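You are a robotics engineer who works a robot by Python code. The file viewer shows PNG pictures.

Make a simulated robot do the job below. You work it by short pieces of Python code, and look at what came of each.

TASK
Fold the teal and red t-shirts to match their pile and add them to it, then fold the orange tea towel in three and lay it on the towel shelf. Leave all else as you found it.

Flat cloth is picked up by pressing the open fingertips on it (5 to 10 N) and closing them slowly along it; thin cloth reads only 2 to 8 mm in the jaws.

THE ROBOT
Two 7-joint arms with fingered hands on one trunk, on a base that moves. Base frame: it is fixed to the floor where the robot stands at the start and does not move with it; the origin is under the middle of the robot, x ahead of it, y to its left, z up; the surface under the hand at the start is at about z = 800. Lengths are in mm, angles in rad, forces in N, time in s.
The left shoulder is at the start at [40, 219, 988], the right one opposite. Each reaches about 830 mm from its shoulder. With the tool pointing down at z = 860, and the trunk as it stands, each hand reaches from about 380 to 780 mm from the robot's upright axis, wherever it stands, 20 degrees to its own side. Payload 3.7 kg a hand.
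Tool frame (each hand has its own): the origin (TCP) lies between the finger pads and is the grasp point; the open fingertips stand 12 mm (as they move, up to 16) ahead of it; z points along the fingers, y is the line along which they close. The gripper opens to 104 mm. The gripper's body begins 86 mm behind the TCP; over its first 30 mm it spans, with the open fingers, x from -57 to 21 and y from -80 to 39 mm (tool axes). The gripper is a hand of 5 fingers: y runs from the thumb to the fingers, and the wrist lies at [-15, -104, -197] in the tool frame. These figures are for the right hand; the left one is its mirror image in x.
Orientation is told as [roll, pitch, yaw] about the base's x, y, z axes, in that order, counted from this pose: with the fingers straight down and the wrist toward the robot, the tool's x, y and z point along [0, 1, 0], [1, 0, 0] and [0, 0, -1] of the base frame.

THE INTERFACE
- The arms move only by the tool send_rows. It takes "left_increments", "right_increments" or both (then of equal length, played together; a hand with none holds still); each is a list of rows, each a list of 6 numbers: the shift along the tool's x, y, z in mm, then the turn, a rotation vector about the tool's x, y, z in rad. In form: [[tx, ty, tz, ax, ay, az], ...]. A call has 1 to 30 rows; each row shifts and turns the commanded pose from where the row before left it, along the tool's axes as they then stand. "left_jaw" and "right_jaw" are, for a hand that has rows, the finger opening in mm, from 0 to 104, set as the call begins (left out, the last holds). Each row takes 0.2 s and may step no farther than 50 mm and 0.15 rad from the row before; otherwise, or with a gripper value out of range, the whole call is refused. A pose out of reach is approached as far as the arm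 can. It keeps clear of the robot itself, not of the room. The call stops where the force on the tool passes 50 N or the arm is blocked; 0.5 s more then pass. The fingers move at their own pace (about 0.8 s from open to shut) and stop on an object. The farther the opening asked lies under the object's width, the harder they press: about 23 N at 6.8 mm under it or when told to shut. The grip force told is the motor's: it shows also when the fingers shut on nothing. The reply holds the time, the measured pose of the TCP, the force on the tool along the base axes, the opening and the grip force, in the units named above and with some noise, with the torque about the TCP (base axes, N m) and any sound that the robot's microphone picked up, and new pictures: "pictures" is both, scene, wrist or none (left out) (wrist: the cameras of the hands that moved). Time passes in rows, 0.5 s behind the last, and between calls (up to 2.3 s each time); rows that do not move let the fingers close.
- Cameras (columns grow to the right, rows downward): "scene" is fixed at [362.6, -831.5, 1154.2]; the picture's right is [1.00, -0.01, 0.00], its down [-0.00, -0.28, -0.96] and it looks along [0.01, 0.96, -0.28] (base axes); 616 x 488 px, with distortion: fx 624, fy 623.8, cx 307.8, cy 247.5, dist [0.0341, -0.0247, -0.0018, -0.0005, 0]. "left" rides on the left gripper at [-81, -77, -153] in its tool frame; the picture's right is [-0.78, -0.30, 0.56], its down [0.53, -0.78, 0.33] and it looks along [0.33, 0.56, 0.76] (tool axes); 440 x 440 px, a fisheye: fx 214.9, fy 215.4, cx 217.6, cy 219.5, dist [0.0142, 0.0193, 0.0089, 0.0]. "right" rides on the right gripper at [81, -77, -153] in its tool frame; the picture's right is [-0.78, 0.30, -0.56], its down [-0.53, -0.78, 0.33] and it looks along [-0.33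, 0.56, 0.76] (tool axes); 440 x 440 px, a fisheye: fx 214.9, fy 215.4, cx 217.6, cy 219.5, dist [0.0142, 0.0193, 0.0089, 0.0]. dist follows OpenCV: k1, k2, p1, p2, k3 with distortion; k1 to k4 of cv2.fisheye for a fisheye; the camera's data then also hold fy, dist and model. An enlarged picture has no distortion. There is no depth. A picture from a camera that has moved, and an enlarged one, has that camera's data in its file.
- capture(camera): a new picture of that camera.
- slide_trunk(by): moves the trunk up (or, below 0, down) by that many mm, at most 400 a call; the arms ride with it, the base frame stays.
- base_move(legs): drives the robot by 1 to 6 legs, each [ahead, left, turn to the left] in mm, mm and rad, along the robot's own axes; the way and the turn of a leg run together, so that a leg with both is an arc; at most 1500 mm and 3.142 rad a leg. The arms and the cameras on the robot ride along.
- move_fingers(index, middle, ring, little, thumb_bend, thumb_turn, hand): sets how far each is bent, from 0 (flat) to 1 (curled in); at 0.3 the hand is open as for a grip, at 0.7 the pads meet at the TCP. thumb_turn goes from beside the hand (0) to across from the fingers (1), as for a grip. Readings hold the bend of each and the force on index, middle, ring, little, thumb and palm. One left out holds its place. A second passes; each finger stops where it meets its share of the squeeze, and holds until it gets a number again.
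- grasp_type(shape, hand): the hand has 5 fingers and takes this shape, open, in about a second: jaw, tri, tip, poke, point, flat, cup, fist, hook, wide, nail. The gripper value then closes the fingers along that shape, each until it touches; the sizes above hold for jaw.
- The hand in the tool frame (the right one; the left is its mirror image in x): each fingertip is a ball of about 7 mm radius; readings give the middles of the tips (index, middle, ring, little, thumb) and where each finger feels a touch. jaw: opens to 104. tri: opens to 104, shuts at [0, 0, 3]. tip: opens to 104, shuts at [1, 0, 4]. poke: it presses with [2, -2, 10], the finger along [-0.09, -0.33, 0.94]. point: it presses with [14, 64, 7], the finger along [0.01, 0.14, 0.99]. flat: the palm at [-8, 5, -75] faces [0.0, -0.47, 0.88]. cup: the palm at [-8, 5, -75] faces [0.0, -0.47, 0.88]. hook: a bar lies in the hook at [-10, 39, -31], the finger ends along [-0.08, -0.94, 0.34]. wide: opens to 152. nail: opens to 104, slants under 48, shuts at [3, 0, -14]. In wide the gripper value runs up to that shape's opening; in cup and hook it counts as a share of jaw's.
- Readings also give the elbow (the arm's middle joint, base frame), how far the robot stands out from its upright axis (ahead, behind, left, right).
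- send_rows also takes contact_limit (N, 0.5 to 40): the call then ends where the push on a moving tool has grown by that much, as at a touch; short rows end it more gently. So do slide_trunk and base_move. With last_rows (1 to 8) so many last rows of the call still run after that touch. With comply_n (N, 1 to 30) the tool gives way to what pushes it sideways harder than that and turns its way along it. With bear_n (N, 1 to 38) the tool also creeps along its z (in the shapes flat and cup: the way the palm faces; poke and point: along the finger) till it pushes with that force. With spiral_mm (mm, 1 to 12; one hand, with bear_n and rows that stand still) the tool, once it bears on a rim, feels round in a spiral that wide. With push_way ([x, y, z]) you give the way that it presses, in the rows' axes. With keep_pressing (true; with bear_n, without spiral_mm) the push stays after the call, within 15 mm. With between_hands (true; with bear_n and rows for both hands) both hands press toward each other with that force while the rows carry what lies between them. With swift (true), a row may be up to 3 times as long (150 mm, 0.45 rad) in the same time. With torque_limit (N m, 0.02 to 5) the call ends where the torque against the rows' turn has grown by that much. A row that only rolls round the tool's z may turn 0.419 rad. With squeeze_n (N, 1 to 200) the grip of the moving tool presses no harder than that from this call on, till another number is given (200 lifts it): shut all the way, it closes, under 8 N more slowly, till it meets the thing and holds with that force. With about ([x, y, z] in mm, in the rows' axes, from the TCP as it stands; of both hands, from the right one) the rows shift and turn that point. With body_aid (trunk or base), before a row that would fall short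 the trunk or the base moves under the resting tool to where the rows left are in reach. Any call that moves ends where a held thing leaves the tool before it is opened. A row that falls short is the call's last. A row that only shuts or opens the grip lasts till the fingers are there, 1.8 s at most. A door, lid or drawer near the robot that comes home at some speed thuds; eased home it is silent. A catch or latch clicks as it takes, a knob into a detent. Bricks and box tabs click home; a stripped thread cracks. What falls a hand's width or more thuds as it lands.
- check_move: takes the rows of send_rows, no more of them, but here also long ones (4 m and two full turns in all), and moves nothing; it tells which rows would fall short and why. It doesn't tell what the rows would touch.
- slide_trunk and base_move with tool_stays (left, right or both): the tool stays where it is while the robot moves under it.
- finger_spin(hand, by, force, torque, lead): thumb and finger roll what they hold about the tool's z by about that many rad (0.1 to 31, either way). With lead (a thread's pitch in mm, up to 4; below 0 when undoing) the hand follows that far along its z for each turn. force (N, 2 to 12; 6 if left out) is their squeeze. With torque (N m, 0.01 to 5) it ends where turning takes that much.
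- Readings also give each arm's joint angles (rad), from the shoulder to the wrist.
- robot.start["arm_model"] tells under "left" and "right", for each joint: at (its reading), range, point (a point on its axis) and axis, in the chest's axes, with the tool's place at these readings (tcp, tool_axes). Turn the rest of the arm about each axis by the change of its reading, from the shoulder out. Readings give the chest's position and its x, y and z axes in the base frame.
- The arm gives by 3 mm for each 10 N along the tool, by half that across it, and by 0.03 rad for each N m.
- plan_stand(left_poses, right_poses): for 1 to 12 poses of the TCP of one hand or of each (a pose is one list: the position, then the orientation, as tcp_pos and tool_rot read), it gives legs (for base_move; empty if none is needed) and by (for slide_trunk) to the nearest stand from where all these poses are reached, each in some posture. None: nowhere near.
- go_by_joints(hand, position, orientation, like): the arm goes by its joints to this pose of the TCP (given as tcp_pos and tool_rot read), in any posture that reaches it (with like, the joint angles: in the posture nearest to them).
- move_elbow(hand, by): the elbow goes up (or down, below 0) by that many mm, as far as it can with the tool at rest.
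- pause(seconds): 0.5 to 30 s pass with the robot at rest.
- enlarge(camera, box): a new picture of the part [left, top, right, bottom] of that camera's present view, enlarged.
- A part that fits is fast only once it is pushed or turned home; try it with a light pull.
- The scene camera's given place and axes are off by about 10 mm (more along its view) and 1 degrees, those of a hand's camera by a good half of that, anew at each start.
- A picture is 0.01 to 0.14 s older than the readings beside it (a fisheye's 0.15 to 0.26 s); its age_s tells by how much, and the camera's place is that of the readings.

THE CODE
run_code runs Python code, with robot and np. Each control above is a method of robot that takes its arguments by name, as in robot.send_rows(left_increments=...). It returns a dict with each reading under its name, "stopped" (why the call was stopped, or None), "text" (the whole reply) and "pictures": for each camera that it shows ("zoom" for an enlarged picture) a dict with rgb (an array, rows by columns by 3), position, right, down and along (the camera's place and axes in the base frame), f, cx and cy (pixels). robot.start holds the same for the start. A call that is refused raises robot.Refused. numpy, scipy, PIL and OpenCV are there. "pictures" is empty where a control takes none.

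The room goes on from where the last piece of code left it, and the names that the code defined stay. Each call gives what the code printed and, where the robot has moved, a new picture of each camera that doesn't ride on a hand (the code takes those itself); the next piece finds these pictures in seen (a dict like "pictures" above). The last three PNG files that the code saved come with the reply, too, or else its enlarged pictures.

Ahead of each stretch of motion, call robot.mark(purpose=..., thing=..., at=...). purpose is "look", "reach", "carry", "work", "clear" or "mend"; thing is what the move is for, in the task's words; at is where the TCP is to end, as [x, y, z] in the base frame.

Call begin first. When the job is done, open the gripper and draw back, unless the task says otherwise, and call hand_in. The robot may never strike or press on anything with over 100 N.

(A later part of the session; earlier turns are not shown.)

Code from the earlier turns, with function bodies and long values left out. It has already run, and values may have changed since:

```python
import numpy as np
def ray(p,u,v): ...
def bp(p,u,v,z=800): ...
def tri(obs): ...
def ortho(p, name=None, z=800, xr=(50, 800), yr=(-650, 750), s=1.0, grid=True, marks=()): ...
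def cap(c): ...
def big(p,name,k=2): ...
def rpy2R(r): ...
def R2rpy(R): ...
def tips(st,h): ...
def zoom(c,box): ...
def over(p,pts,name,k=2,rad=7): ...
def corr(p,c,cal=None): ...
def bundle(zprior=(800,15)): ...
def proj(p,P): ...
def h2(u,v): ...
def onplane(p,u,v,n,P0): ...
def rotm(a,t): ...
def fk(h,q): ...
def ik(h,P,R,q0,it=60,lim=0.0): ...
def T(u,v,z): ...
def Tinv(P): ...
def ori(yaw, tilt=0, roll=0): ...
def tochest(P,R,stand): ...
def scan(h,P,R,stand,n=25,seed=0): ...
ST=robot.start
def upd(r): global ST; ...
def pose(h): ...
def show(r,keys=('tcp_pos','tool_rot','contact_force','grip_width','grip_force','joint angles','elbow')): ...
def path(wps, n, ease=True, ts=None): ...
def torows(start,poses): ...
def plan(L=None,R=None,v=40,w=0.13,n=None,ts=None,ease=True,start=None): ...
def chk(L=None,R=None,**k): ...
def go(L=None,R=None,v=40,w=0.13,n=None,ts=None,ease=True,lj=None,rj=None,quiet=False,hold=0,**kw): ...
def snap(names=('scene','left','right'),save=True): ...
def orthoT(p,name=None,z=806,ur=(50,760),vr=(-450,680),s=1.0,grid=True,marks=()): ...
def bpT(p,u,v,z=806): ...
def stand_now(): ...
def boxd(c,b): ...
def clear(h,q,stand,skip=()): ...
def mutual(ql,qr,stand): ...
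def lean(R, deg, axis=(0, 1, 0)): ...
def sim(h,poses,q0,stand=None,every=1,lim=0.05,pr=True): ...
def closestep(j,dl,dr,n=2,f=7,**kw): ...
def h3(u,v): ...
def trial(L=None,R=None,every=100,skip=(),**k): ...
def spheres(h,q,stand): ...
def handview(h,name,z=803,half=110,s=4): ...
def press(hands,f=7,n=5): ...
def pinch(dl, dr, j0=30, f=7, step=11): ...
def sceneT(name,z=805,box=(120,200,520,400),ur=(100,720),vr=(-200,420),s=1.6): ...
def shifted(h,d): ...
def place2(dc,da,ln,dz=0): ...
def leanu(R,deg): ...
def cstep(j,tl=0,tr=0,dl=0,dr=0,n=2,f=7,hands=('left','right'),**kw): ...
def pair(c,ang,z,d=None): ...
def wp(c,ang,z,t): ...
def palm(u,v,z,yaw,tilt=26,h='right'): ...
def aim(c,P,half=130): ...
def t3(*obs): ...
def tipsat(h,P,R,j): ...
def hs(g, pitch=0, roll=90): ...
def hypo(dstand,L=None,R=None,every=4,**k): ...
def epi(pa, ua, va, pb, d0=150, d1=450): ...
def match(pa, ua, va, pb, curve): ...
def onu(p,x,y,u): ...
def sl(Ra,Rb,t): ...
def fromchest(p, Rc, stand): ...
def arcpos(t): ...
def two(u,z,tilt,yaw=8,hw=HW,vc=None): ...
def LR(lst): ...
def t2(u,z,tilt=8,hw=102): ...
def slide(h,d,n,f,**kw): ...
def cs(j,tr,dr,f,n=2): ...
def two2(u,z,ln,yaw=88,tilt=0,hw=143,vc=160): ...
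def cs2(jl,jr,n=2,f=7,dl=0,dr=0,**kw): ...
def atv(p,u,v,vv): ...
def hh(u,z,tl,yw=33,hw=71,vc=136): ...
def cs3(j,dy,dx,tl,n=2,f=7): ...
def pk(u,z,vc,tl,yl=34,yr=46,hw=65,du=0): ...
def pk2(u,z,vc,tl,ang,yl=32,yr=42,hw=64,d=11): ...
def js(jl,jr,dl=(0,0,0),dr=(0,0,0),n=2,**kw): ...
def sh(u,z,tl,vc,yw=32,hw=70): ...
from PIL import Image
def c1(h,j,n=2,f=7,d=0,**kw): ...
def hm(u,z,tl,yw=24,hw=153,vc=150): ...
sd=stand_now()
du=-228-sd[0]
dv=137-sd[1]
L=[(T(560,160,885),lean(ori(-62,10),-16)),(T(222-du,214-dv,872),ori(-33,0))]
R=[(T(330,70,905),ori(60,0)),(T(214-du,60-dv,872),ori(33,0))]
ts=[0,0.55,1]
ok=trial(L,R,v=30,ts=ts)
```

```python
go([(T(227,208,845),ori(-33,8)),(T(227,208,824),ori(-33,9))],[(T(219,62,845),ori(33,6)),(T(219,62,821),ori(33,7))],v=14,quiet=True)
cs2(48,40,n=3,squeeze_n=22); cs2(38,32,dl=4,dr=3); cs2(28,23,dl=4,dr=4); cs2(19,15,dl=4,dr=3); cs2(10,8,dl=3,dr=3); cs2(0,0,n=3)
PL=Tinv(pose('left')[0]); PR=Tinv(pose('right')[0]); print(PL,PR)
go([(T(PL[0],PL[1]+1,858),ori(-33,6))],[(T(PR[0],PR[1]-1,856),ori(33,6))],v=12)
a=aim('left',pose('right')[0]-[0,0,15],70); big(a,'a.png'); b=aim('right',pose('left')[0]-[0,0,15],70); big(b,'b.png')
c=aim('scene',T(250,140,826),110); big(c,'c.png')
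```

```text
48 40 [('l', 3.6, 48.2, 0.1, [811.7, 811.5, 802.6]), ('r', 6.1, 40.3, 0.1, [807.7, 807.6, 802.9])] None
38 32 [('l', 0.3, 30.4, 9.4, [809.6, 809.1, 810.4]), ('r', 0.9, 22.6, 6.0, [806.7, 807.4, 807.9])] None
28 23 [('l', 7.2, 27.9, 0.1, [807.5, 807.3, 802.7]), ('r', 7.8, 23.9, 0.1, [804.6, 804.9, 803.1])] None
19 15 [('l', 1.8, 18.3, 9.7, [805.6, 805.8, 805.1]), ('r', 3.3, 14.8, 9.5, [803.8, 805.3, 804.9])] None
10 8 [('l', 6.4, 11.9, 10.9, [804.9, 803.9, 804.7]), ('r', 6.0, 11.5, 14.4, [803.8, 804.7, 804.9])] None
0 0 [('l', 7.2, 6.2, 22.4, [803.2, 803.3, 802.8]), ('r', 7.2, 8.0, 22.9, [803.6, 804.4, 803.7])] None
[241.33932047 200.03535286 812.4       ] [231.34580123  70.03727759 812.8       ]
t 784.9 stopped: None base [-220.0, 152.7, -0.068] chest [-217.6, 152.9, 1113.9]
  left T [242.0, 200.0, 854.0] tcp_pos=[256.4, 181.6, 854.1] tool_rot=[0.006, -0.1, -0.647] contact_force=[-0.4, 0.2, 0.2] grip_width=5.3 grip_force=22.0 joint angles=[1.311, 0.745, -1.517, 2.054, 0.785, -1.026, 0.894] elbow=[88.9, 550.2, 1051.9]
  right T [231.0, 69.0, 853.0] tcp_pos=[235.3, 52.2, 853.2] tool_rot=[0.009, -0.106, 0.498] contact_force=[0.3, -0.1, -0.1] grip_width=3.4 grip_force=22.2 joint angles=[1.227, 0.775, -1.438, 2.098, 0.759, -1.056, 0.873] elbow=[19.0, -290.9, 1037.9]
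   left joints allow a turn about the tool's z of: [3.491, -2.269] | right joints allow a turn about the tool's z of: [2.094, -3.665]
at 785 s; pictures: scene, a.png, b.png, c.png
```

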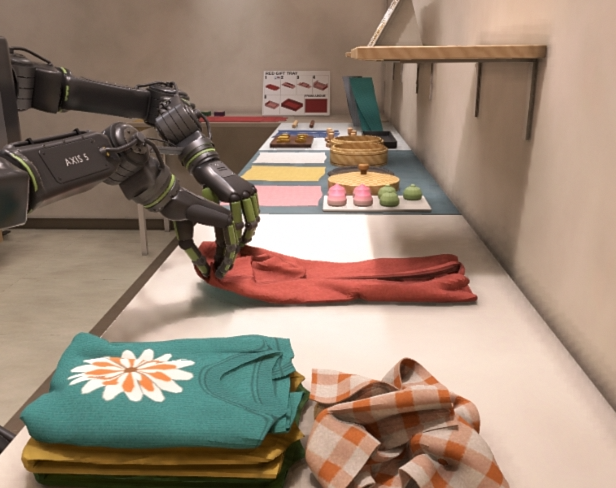

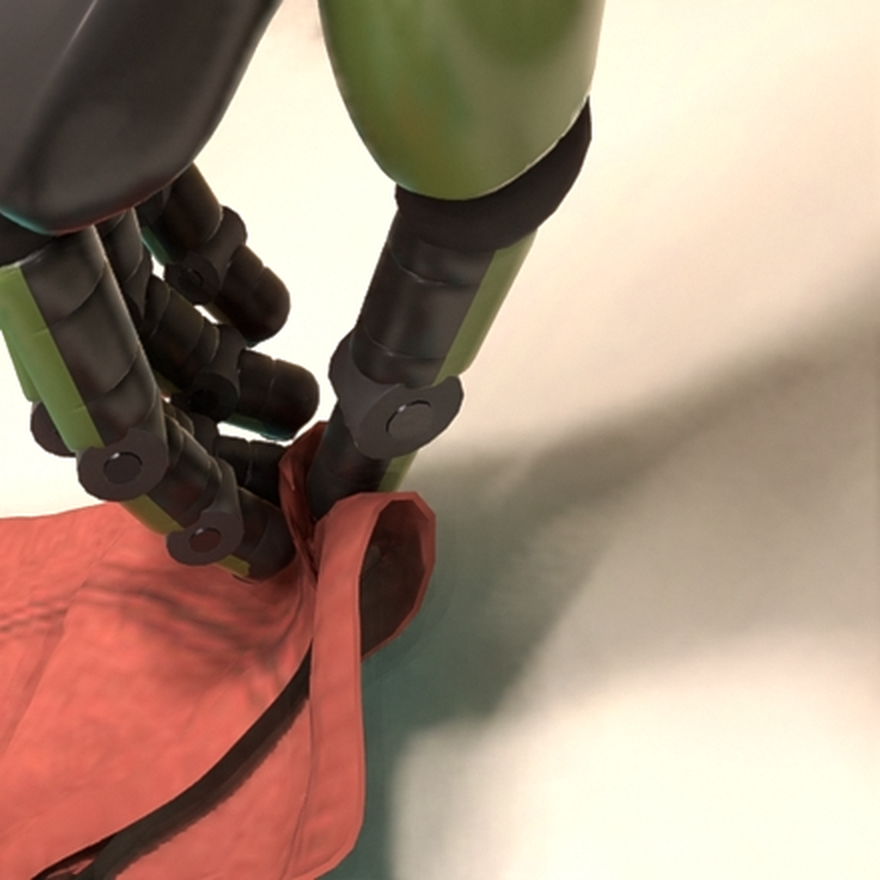

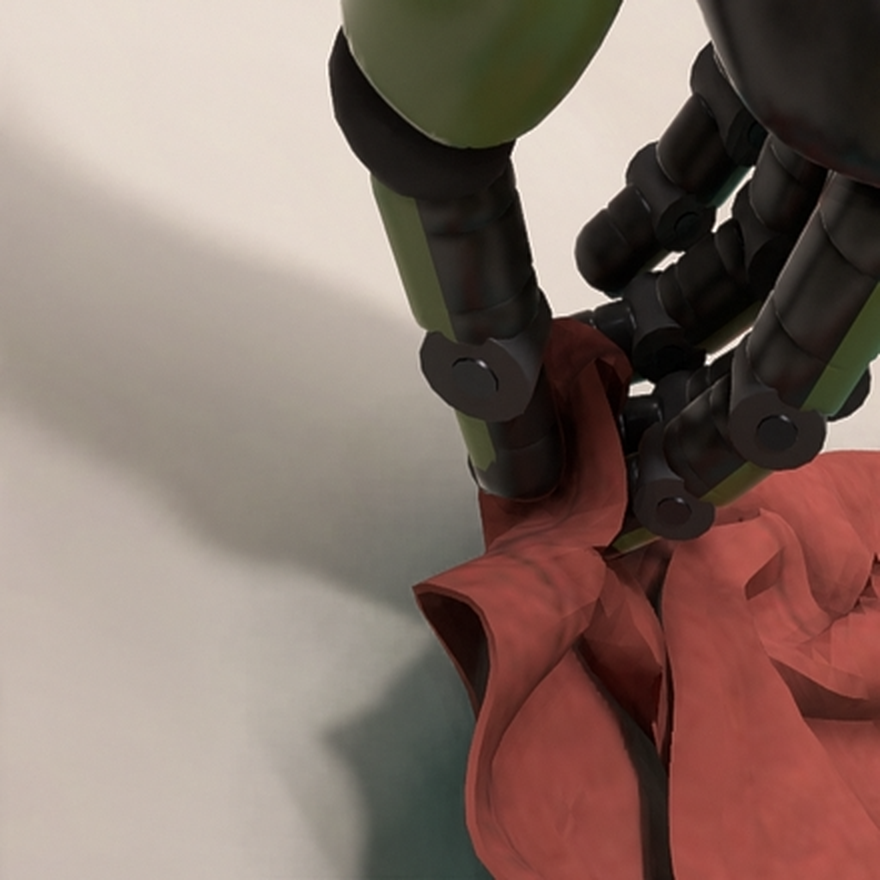

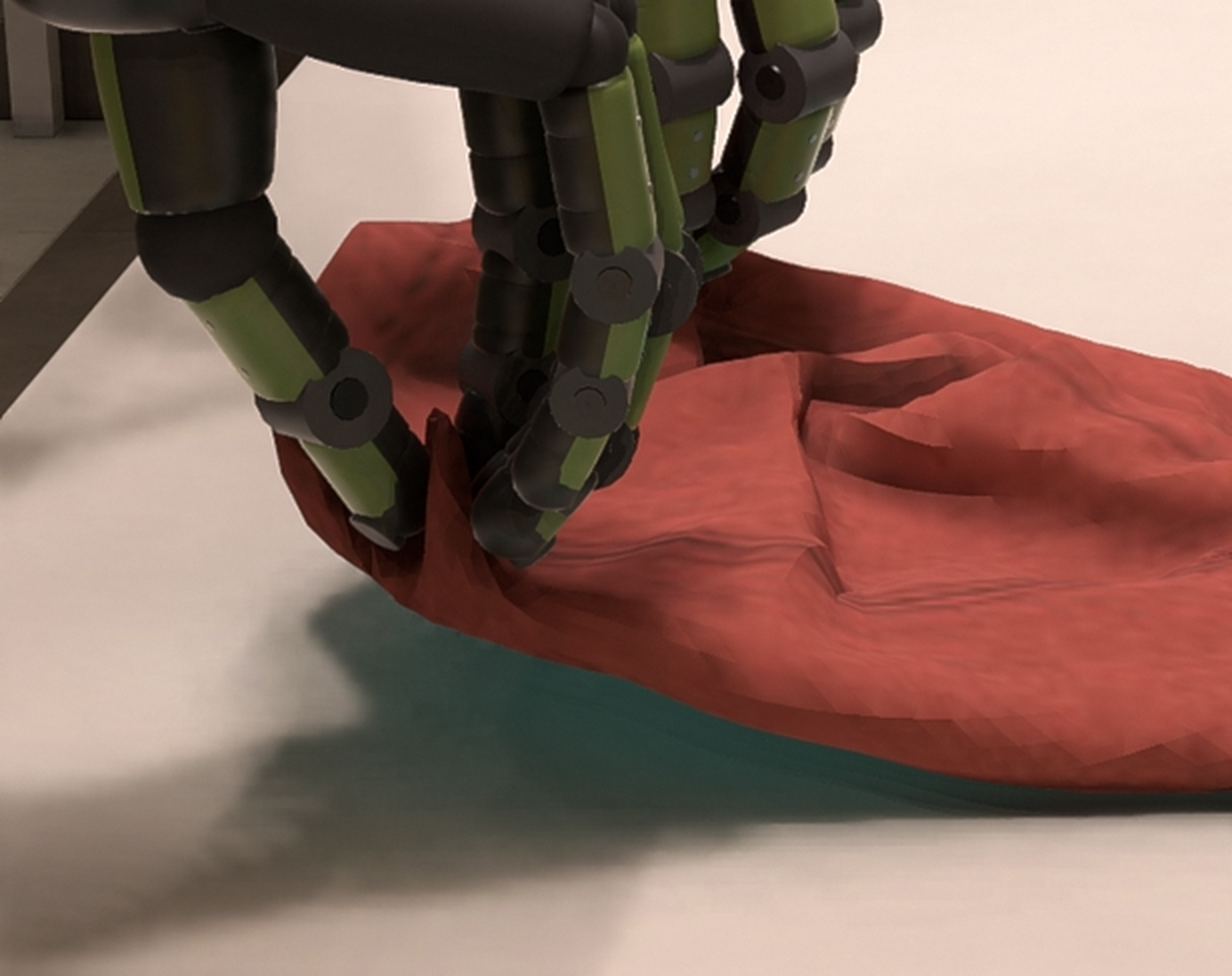

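```python
robot.mark(purpose='work',thing='red t-shirt',at=T(425,140,845).tolist())
def sp(u,z,tl,vc,du=5,hw=72,yw=33): return (T(u+du,vc+hw,z),ori(-yw,tl)),(T(u-du,vc-hw,z),ori(yw,tl))
L,R=LR([sp(218,895,6,135),sp(212,948,4,135),sp(285,958,0,137),sp(360,922,-6,139),sp(408,872,-10,140)])
ok=trial(L,R,v=26); print(ok)
if ok[0] and ok[1]>12 and ok[2]>12:
    go(L,R,v=26)
    ps=sceneT('s.png',z=812,ur=(100,720),vr=(-150,470),s=1.5); big(ps,'a.png')
    pl=corr(cap('left'),'left'); pr=corr(cap('right'),'right')
    Image.fromarray(np.hstack([np.array(Image.fromarray(p['rgb']).resize((880,880),Image.LANCZOS)) for p in (pl,pr)])).save('h.png')
```

```text
clear {'left': ((40, 'wrist', 'shelf'), 18), 'right': ((103, 'wrist', 'shelf'), 18)} mutual ((13, 'cam', 'cam'), 17) end q {'left': [1.46, 0.27, -1.45, 0.93, 1.4, -1.11, 0.08], 'right': [1.43, 0.3, -1.39, 1.02, 1.32, -1.15, 0.14]}
19 rows; every row is in reach
left fingertips at the last pose, as now bent (base frame): [[432.0, 169.0, 866.0], [441.0, 183.0, 866.0], [447.0, 200.0, 871.0], [459.0, 209.0, 883.0], [423.0, 183.0, 872.0]]
right fingertips at the last pose, as now bent (base frame): [[414.0, 47.0, 864.0], [422.0, 31.0, 865.0], [425.0, 14.0, 870.0], [436.0, 4.0, 881.0], [403.0, 35.0, 870.0]]
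(True, 40, 13)
t 789.3 stopped: None base [-220.0, 152.7, -0.068] chest [-214.5, 152.8, 1114.5]
  left T [413.0, 210.0, 872.0] tcp_pos=[427.9, 179.0, 872.1] tool_rot=[-0.009, 0.173, -0.653] contact_force=[0.3, -0.9, -0.5] grip_width=5.4 grip_force=21.8 joint angles=[1.457, 0.288, -1.438, 0.962, 1.388, -1.117, 0.094] elbow=[148.1, 416.9, 1084.5]
  right T [405.0, 67.0, 871.0] tcp_pos=[408.8, 37.1, 870.7] tool_rot=[-0.005, 0.178, 0.503] contact_force=[-0.2, 0.8, -0.1] grip_width=3.1 grip_force=22.3 joint angles=[1.426, 0.304, -1.384, 1.031, 1.304, -1.157, 0.147] elbow=[104.0, -164.6, 1077.3]
   left joints allow a turn about the tool's z of: [0.524, -1.396] | right joints allow a turn about the tool's z of: [1.571, -0.698]
at 789 s; pictures: scene, s.png, a.png, h.png
```

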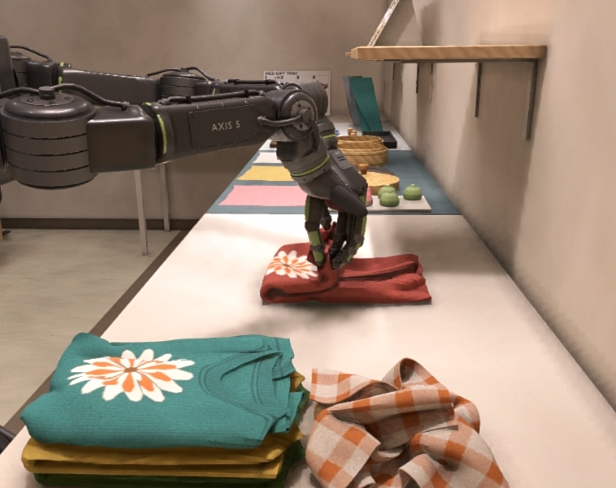

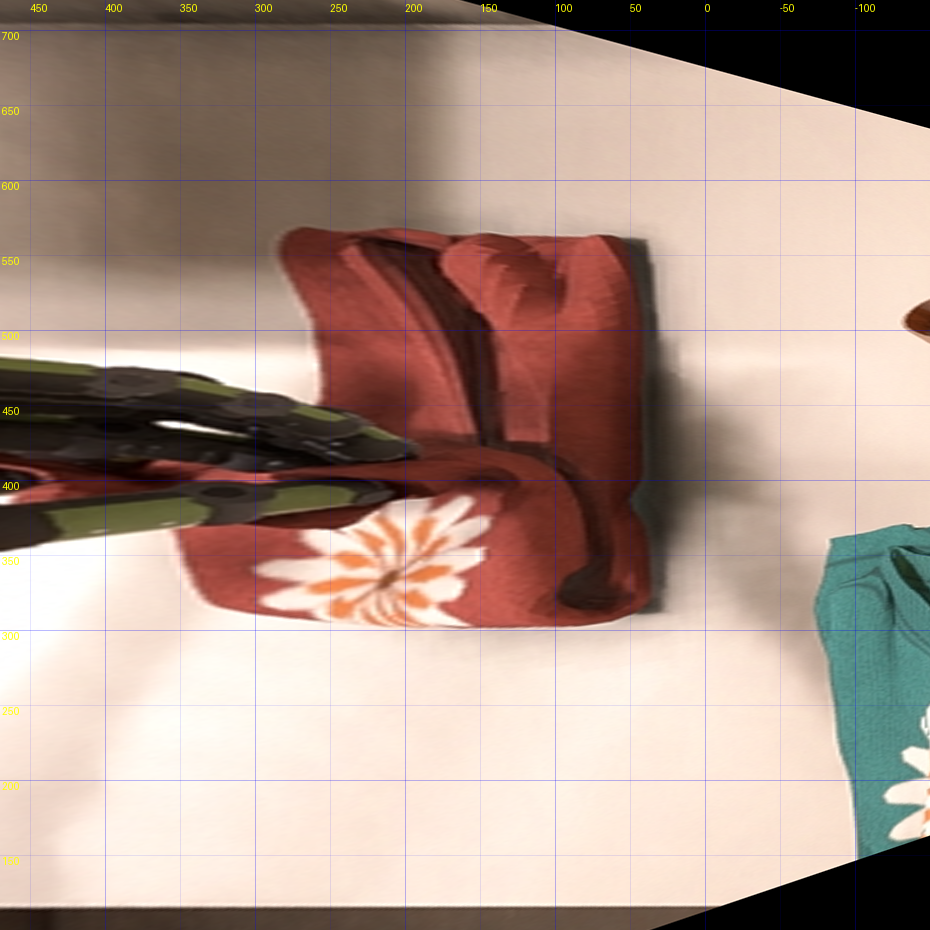

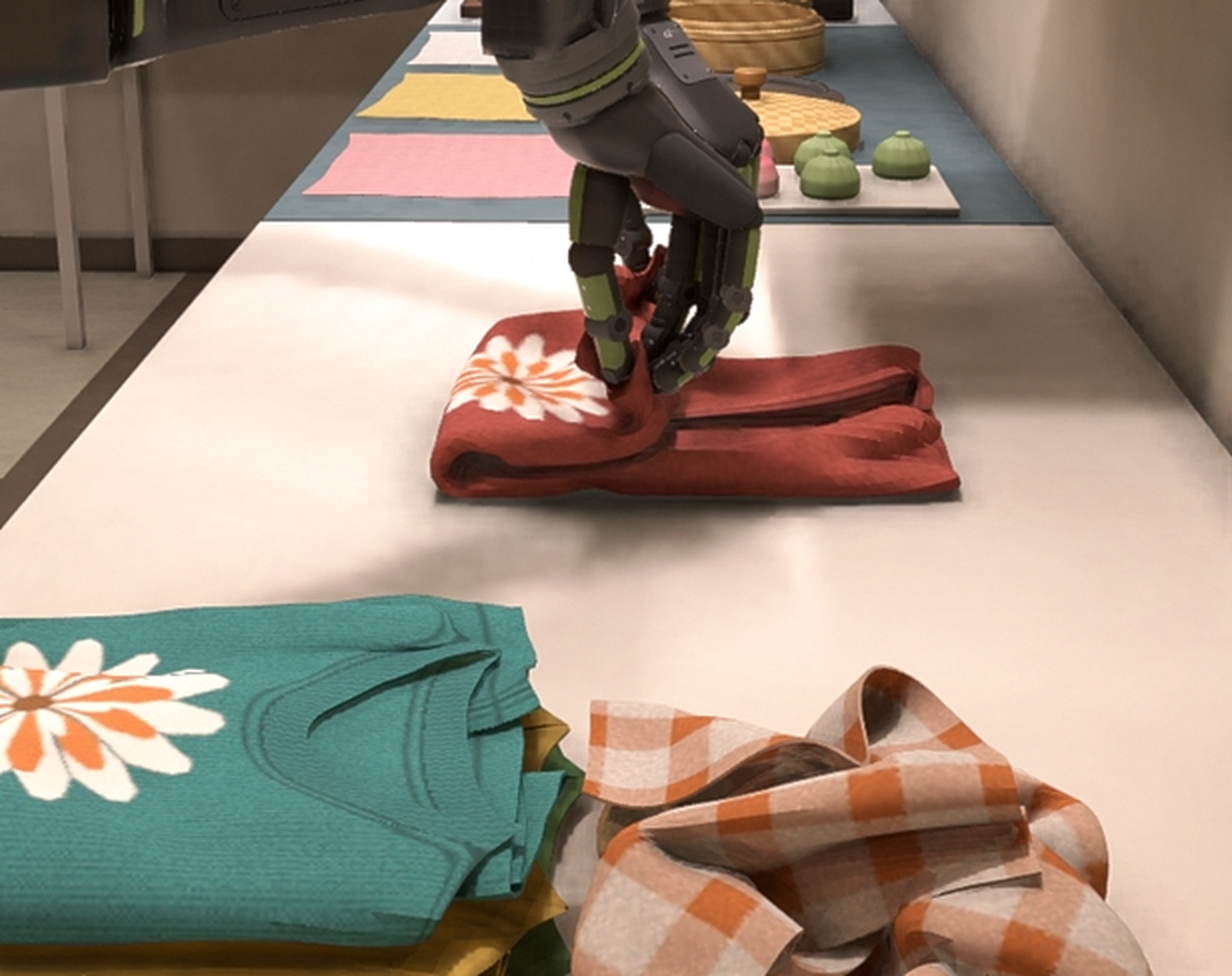

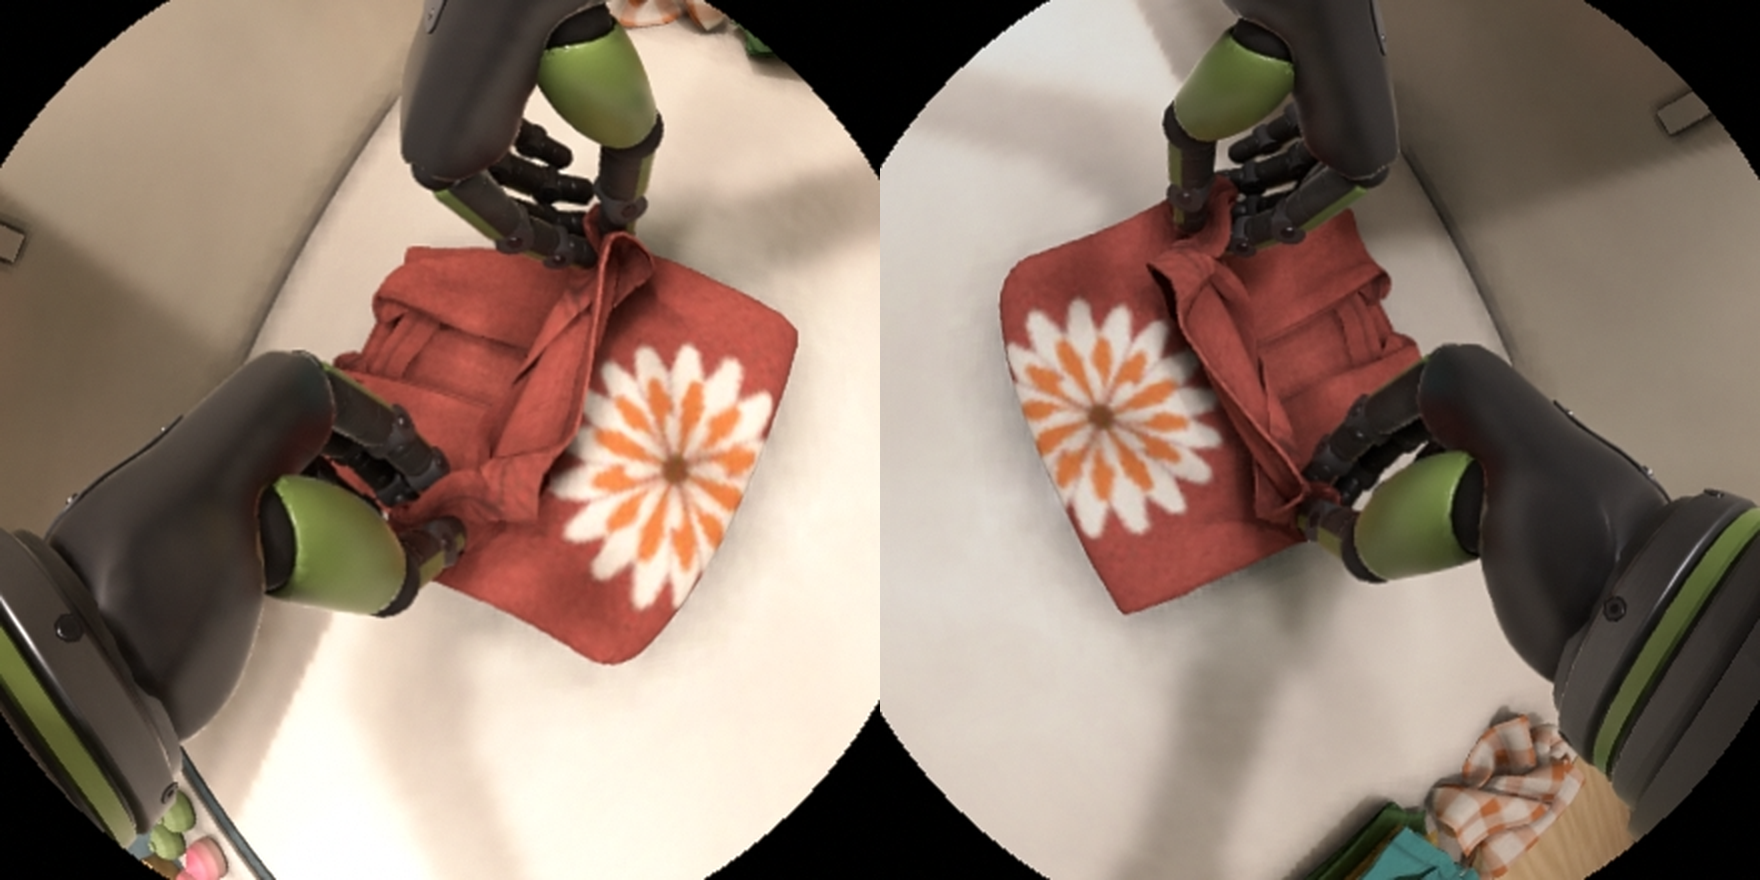

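```python
L,R=LR([sp(425,862,-4,143)])
sd=np.array(stand_now())
ok=trial(L,R,v=14); print(ok)
if ok[0] and ok[2]>10:
    go(L,R,v=14,quiet=True)
    cl=[(clear('left',ST['left_joint angles'],tuple(sd+[105*f,4*f,0,0])),clear('right',ST['right_joint angles'],tuple(sd+[105*f,4*f,0,0]))) for f in (0,.25,.5,.75,1)]; print(cl)
    if min(min(a[0],b[0]) for a,b in cl)>15:
        r=upd(robot.base_move(legs=[[105,4,0]])); show(r)
        ps=sceneT('s.png',z=812,ur=(100,720),vr=(-150,470),s=1.5); big(ps,'a.png')
        pl=corr(cap('left'),'left'); pr=corr(cap('right'),'right')
        Image.fromarray(np.hstack([np.array(Image.fromarray(p['rgb']).resize((880,880),Image.LANCZOS)) for p in (pl,pr)])).save('h.png')
```

```text
clear {'left': ((45, 'wrist', 'shelf'), 0), 'right': ((109, 'knuckle', 'table'), 1)} mutual ((22, 'cam', 'cam'), 0) end q {'left': [1.42, 0.31, -1.43, 0.97, 1.35, -0.99, 0.08], 'right': [1.38, 0.33, -1.37, 1.05, 1.27, -1.03, 0.15]}
2 rows; every row is in reach
left fingertips at the last pose, as now bent (base frame): [[447.0, 172.0, 857.0], [458.0, 187.0, 858.0], [464.0, 204.0, 862.0], [475.0, 213.0, 874.0], [439.0, 185.0, 861.0]]
right fingertips at the last pose, as now bent (base frame): [[431.0, 49.0, 857.0], [437.0, 34.0, 857.0], [441.0, 16.0, 861.0], [450.0, 5.0, 873.0], [419.0, 38.0, 860.0]]
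(True, 45, 22)
[((52, 'wrist', 'shelf'), (112, 'knuckle', 'table')), ((33, 'wrist', 'shelf'), (100, 'wrist', 'shelf')), ((18, 'wrist', 'shelf'), (89, 'wrist', 'shelf')), ((9, 'wrist', 'shelf'), (82, 'wrist', 'shelf')), ((8, 'wrist', 'shelf'), (79, 'wrist', 'shelf'))]
at 790 s; pictures: scene
```

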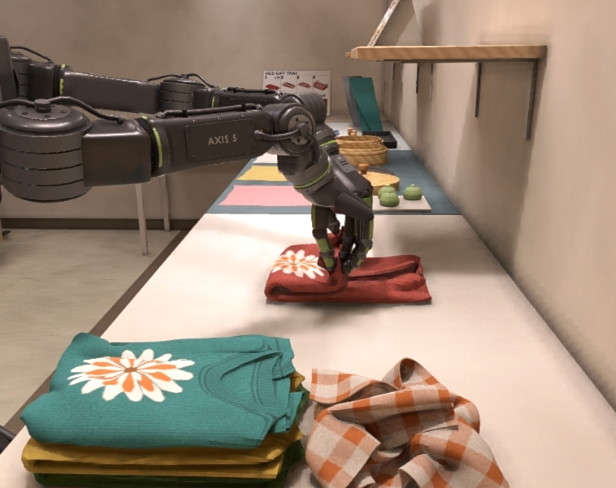

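```python
L,R=LR([sp(436,858,6,144)])
ok=trial(L,R,v=14); print(ok)
if ok[0] and ok[2]>10:
    go(L,R,v=14,quiet=True); sd=np.array(stand_now())
    cl=[(clear('left',ST['left_joint angles'],tuple(sd+[98*f,3*f,0,0])),clear('right',ST['right_joint angles'],tuple(sd+[98*f,3*f,0,0]))) for f in (0,.25,.5,.75,1)]; print(cl)
    if min(min(a[0],b[0]) for a,b in cl)>15:
        r=upd(robot.base_move(legs=[[98,3,0]])); show(r)
        ps=sceneT('s.png',z=812,ur=(100,720),vr=(-150,470),s=1.5); big(ps,'a.png')
        pl=corr(cap('left'),'left'); pr=corr(cap('right'),'right')
        Image.fromarray(np.hstack([np.array(Image.fromarray(p['rgb']).resize((880,880),Image.LANCZOS)) for p in (pl,pr)])).save('h.png')
```

```text
clear {'left': ((66, 'wrist', 'shelf'), 0), 'right': ((109, 'elbow', 'pile'), 1)} mutual ((45, 'cam', 'cam'), 0) end q {'left': [1.35, 0.4, -1.41, 1.1, 1.26, -0.8, 0.14], 'right': [1.31, 0.42, -1.35, 1.17, 1.17, -0.84, 0.21]}
2 rows; every row is in reach
left fingertips at the last pose, as now bent (base frame): [[460.0, 171.0, 855.0], [470.0, 186.0, 856.0], [476.0, 203.0, 858.0], [485.0, 213.0, 871.0], [451.0, 184.0, 857.0]]
right fingertips at the last pose, as now bent (base frame): [[442.0, 49.0, 855.0], [448.0, 34.0, 855.0], [452.0, 17.0, 859.0], [459.0, 5.0, 871.0], [430.0, 38.0, 856.0]]
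(True, 66, 45)
[((79, 'wrist', 'shelf'), (109, 'elbow', 'pile')), ((62, 'wrist', 'shelf'), (106, 'elbow', 'pile')), ((48, 'wrist', 'shelf'), (105, 'elbow', 'pile')), ((37, 'wrist', 'shelf'), (105, 'elbow', 'pile')), ((31, 'wrist', 'shelf'), (105, 'elbow', 'pile'))]
t 793.3 stopped: None base [-126.2, 149.6, -0.075] chest [-118.0, 149.9, 1114.0]
  left T [538.0, 218.0, 859.0] tcp_pos=[552.3, 177.6, 858.8] tool_rot=[-0.003, -0.106, -0.652] contact_force=[0.5, -0.1, 0.4] grip_width=5.4 grip_force=22.1 joint angles=[1.372, 0.419, -1.433, 1.117, 1.281, -0.791, 0.15] elbow=[235.5, 458.1, 1059.9]
  right T [529.0, 74.0, 859.0] tcp_pos=[532.8, 34.7, 859.0] tool_rot=[0.007, -0.105, 0.506] contact_force=[-0.5, 0.4, -0.4] grip_width=3.0 grip_force=22.7 joint angles=[1.318, 0.414, -1.34, 1.175, 1.173, -0.852, 0.202] elbow=[184.6, -201.2, 1043.6]
at 793 s; pictures: scene, s.png, a.png, h.png
```

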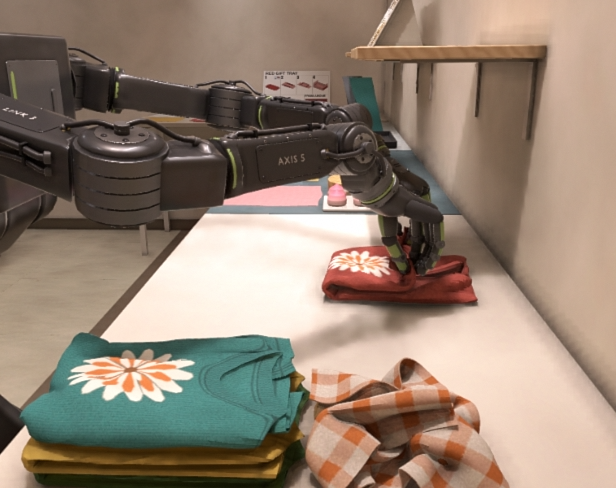

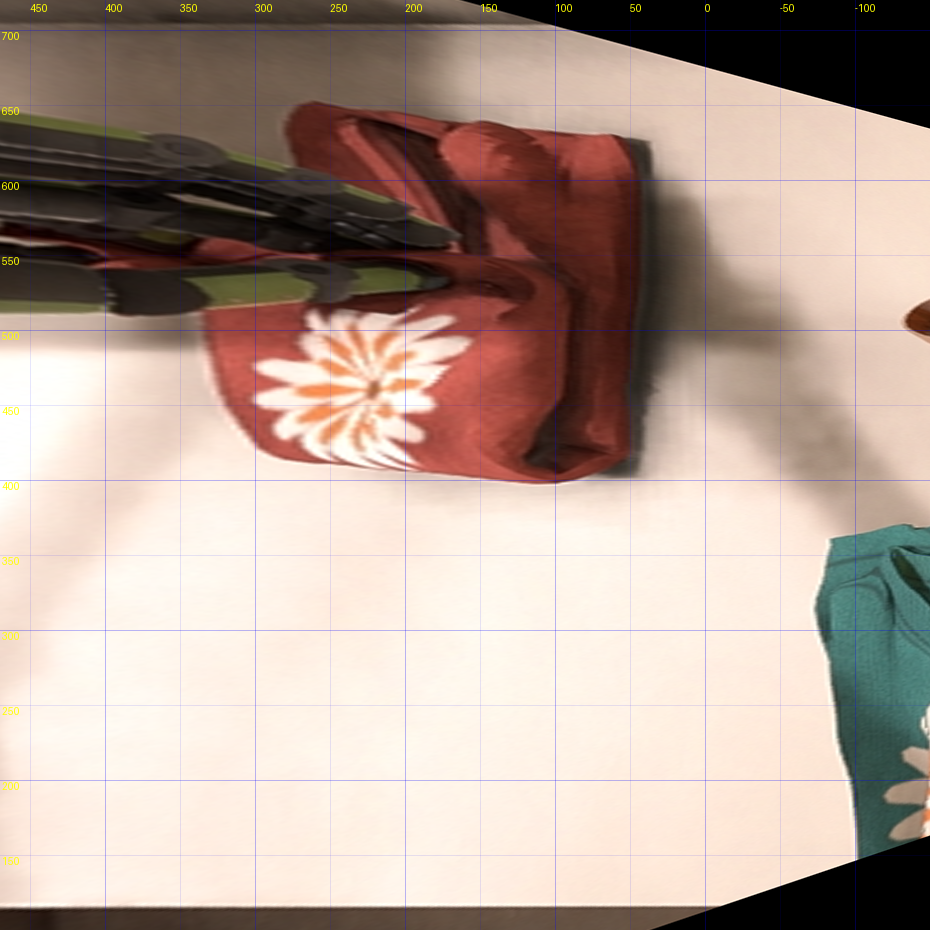

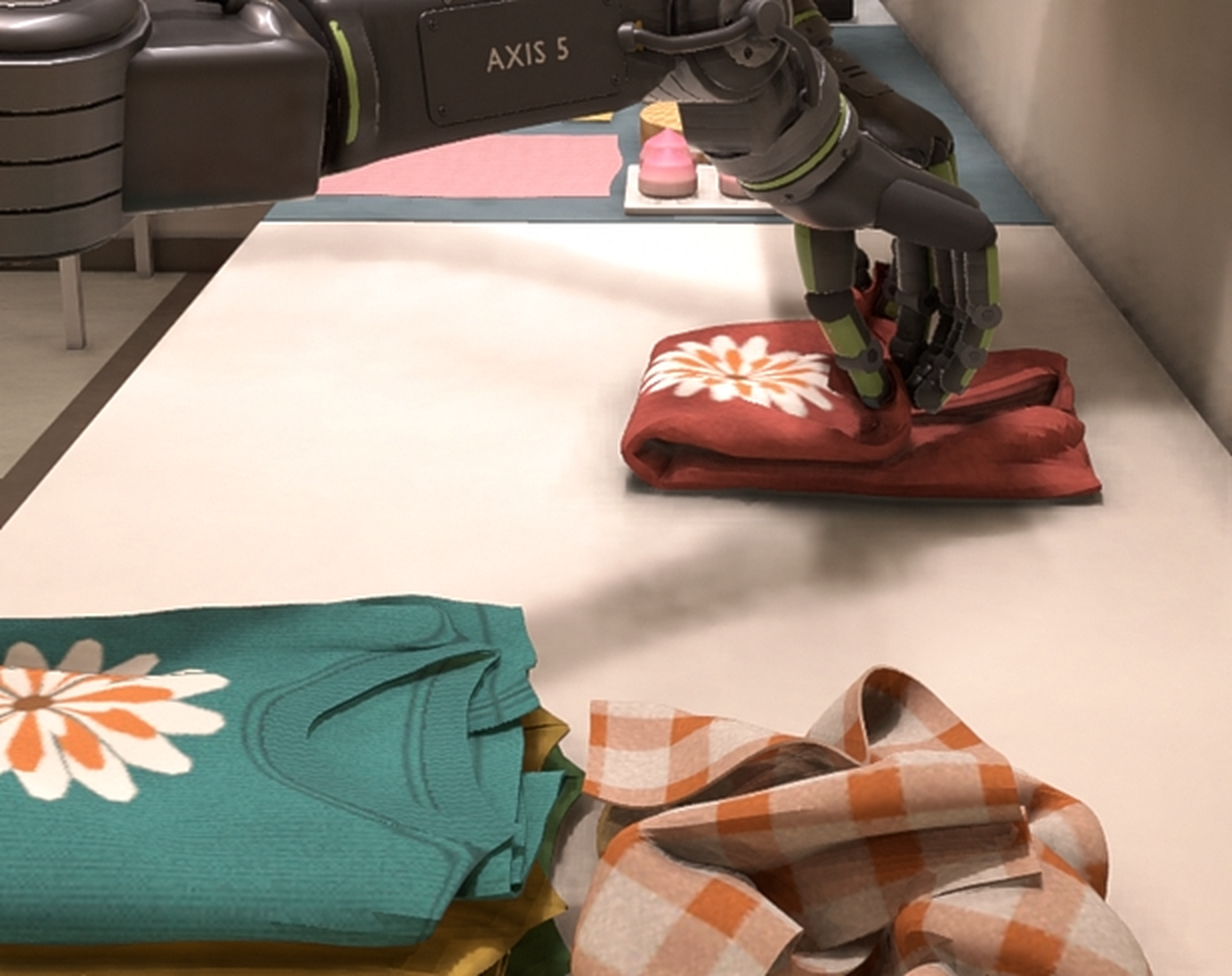

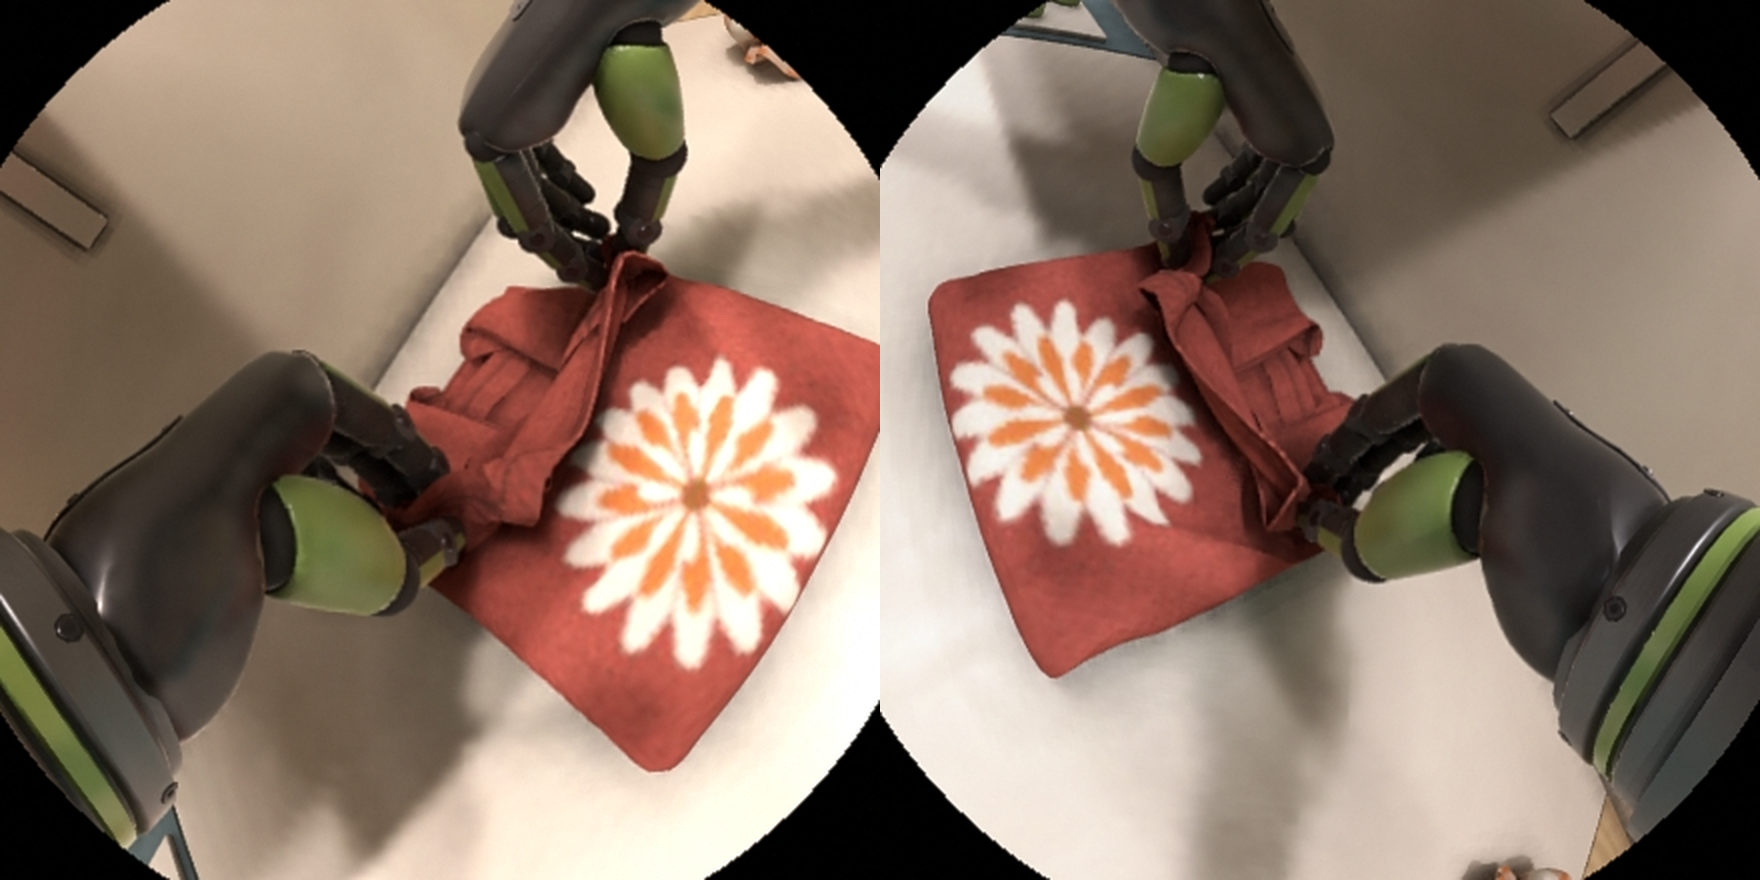

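```python
L,R=LR([sp(553,847,8,147)])
go(L,R,v=12,quiet=True)
L,R=LR([sp(575,846,10,147,hw=71),sp(600,846,14,147,hw=70),sp(622,850,19,147,hw=70),sp(620,880,22,147,hw=72)])
ok=trial(L,R,n=11); print(ok)
if ok[0] and ok[1]>12 and ok[2]>10:
    go(L,R,n=11,lj=28,rj=28)
    ps=sceneT('s.png',z=825,ur=(100,720),vr=(-150,470),s=1.5); big(ps,'a.png')
    pl=corr(cap('left'),'left'); pr=corr(cap('right'),'right')
    Image.fromarray(np.hstack([np.array(Image.fromarray(p['rgb']).resize((880,880),Image.LANCZOS)) for p in (pl,pr)])).save('h.png')
```

```text
clear {'left': ((34, 'fingers', 'wall'), 6), 'right': ((45, 'fingers', 'wall'), 6)} mutual ((64, 'cam', 'cam'), 0) end q {'left': [1.31, 0.25, -1.24, 0.68, 1.52, -0.53, -0.36], 'right': [1.28, 0.27, -1.2, 0.78, 1.36, -0.55, -0.23]}
11 rows; every row is in reach
left fingertips at the last pose, as now bent (base frame): [[644.0, 160.0, 880.0], [654.0, 175.0, 880.0], [659.0, 193.0, 881.0], [665.0, 206.0, 893.0], [634.0, 174.0, 877.0]]
right fingertips at the last pose, as now bent (base frame): [[626.0, 39.0, 882.0], [633.0, 25.0, 881.0], [635.0, 6.0, 883.0], [639.0, -8.0, 895.0], [614.0, 28.0, 879.0]]
(True, 34, 64)
t 797.7 stopped: None base [-126.3, 149.7, -0.075] chest [-117.8, 149.9, 1114.0]
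  left T [625.0, 221.0, 880.0] tcp_pos=[640.0, 173.9, 879.7] tool_rot=[0.0, -0.384, -0.647] contact_force=[-0.1, 0.1, 0.1] grip_width=29.9 grip_force=0.0 joint angles=[1.306, 0.262, -1.223, 0.716, 1.464, -0.546, -0.318] elbow=[236.6, 407.5, 1040.8]
  right T [614.0, 75.0, 882.0] tcp_pos=[617.9, 28.8, 882.5] tool_rot=[-0.002, -0.379, 0.509] contact_force=[-0.6, -0.4, 0.1] grip_width=26.8 grip_force=0.0 joint angles=[1.274, 0.279, -1.176, 0.812, 1.323, -0.571, -0.204] elbow=[196.4, -161.7, 1032.8]
   left joints allow a turn about the tool's z of: [0.0, 0.0] | right joints allow a turn about the tool's z of: [0.0, 0.0]
at 798 s; pictures: scene, s.png, a.png, h.png
```

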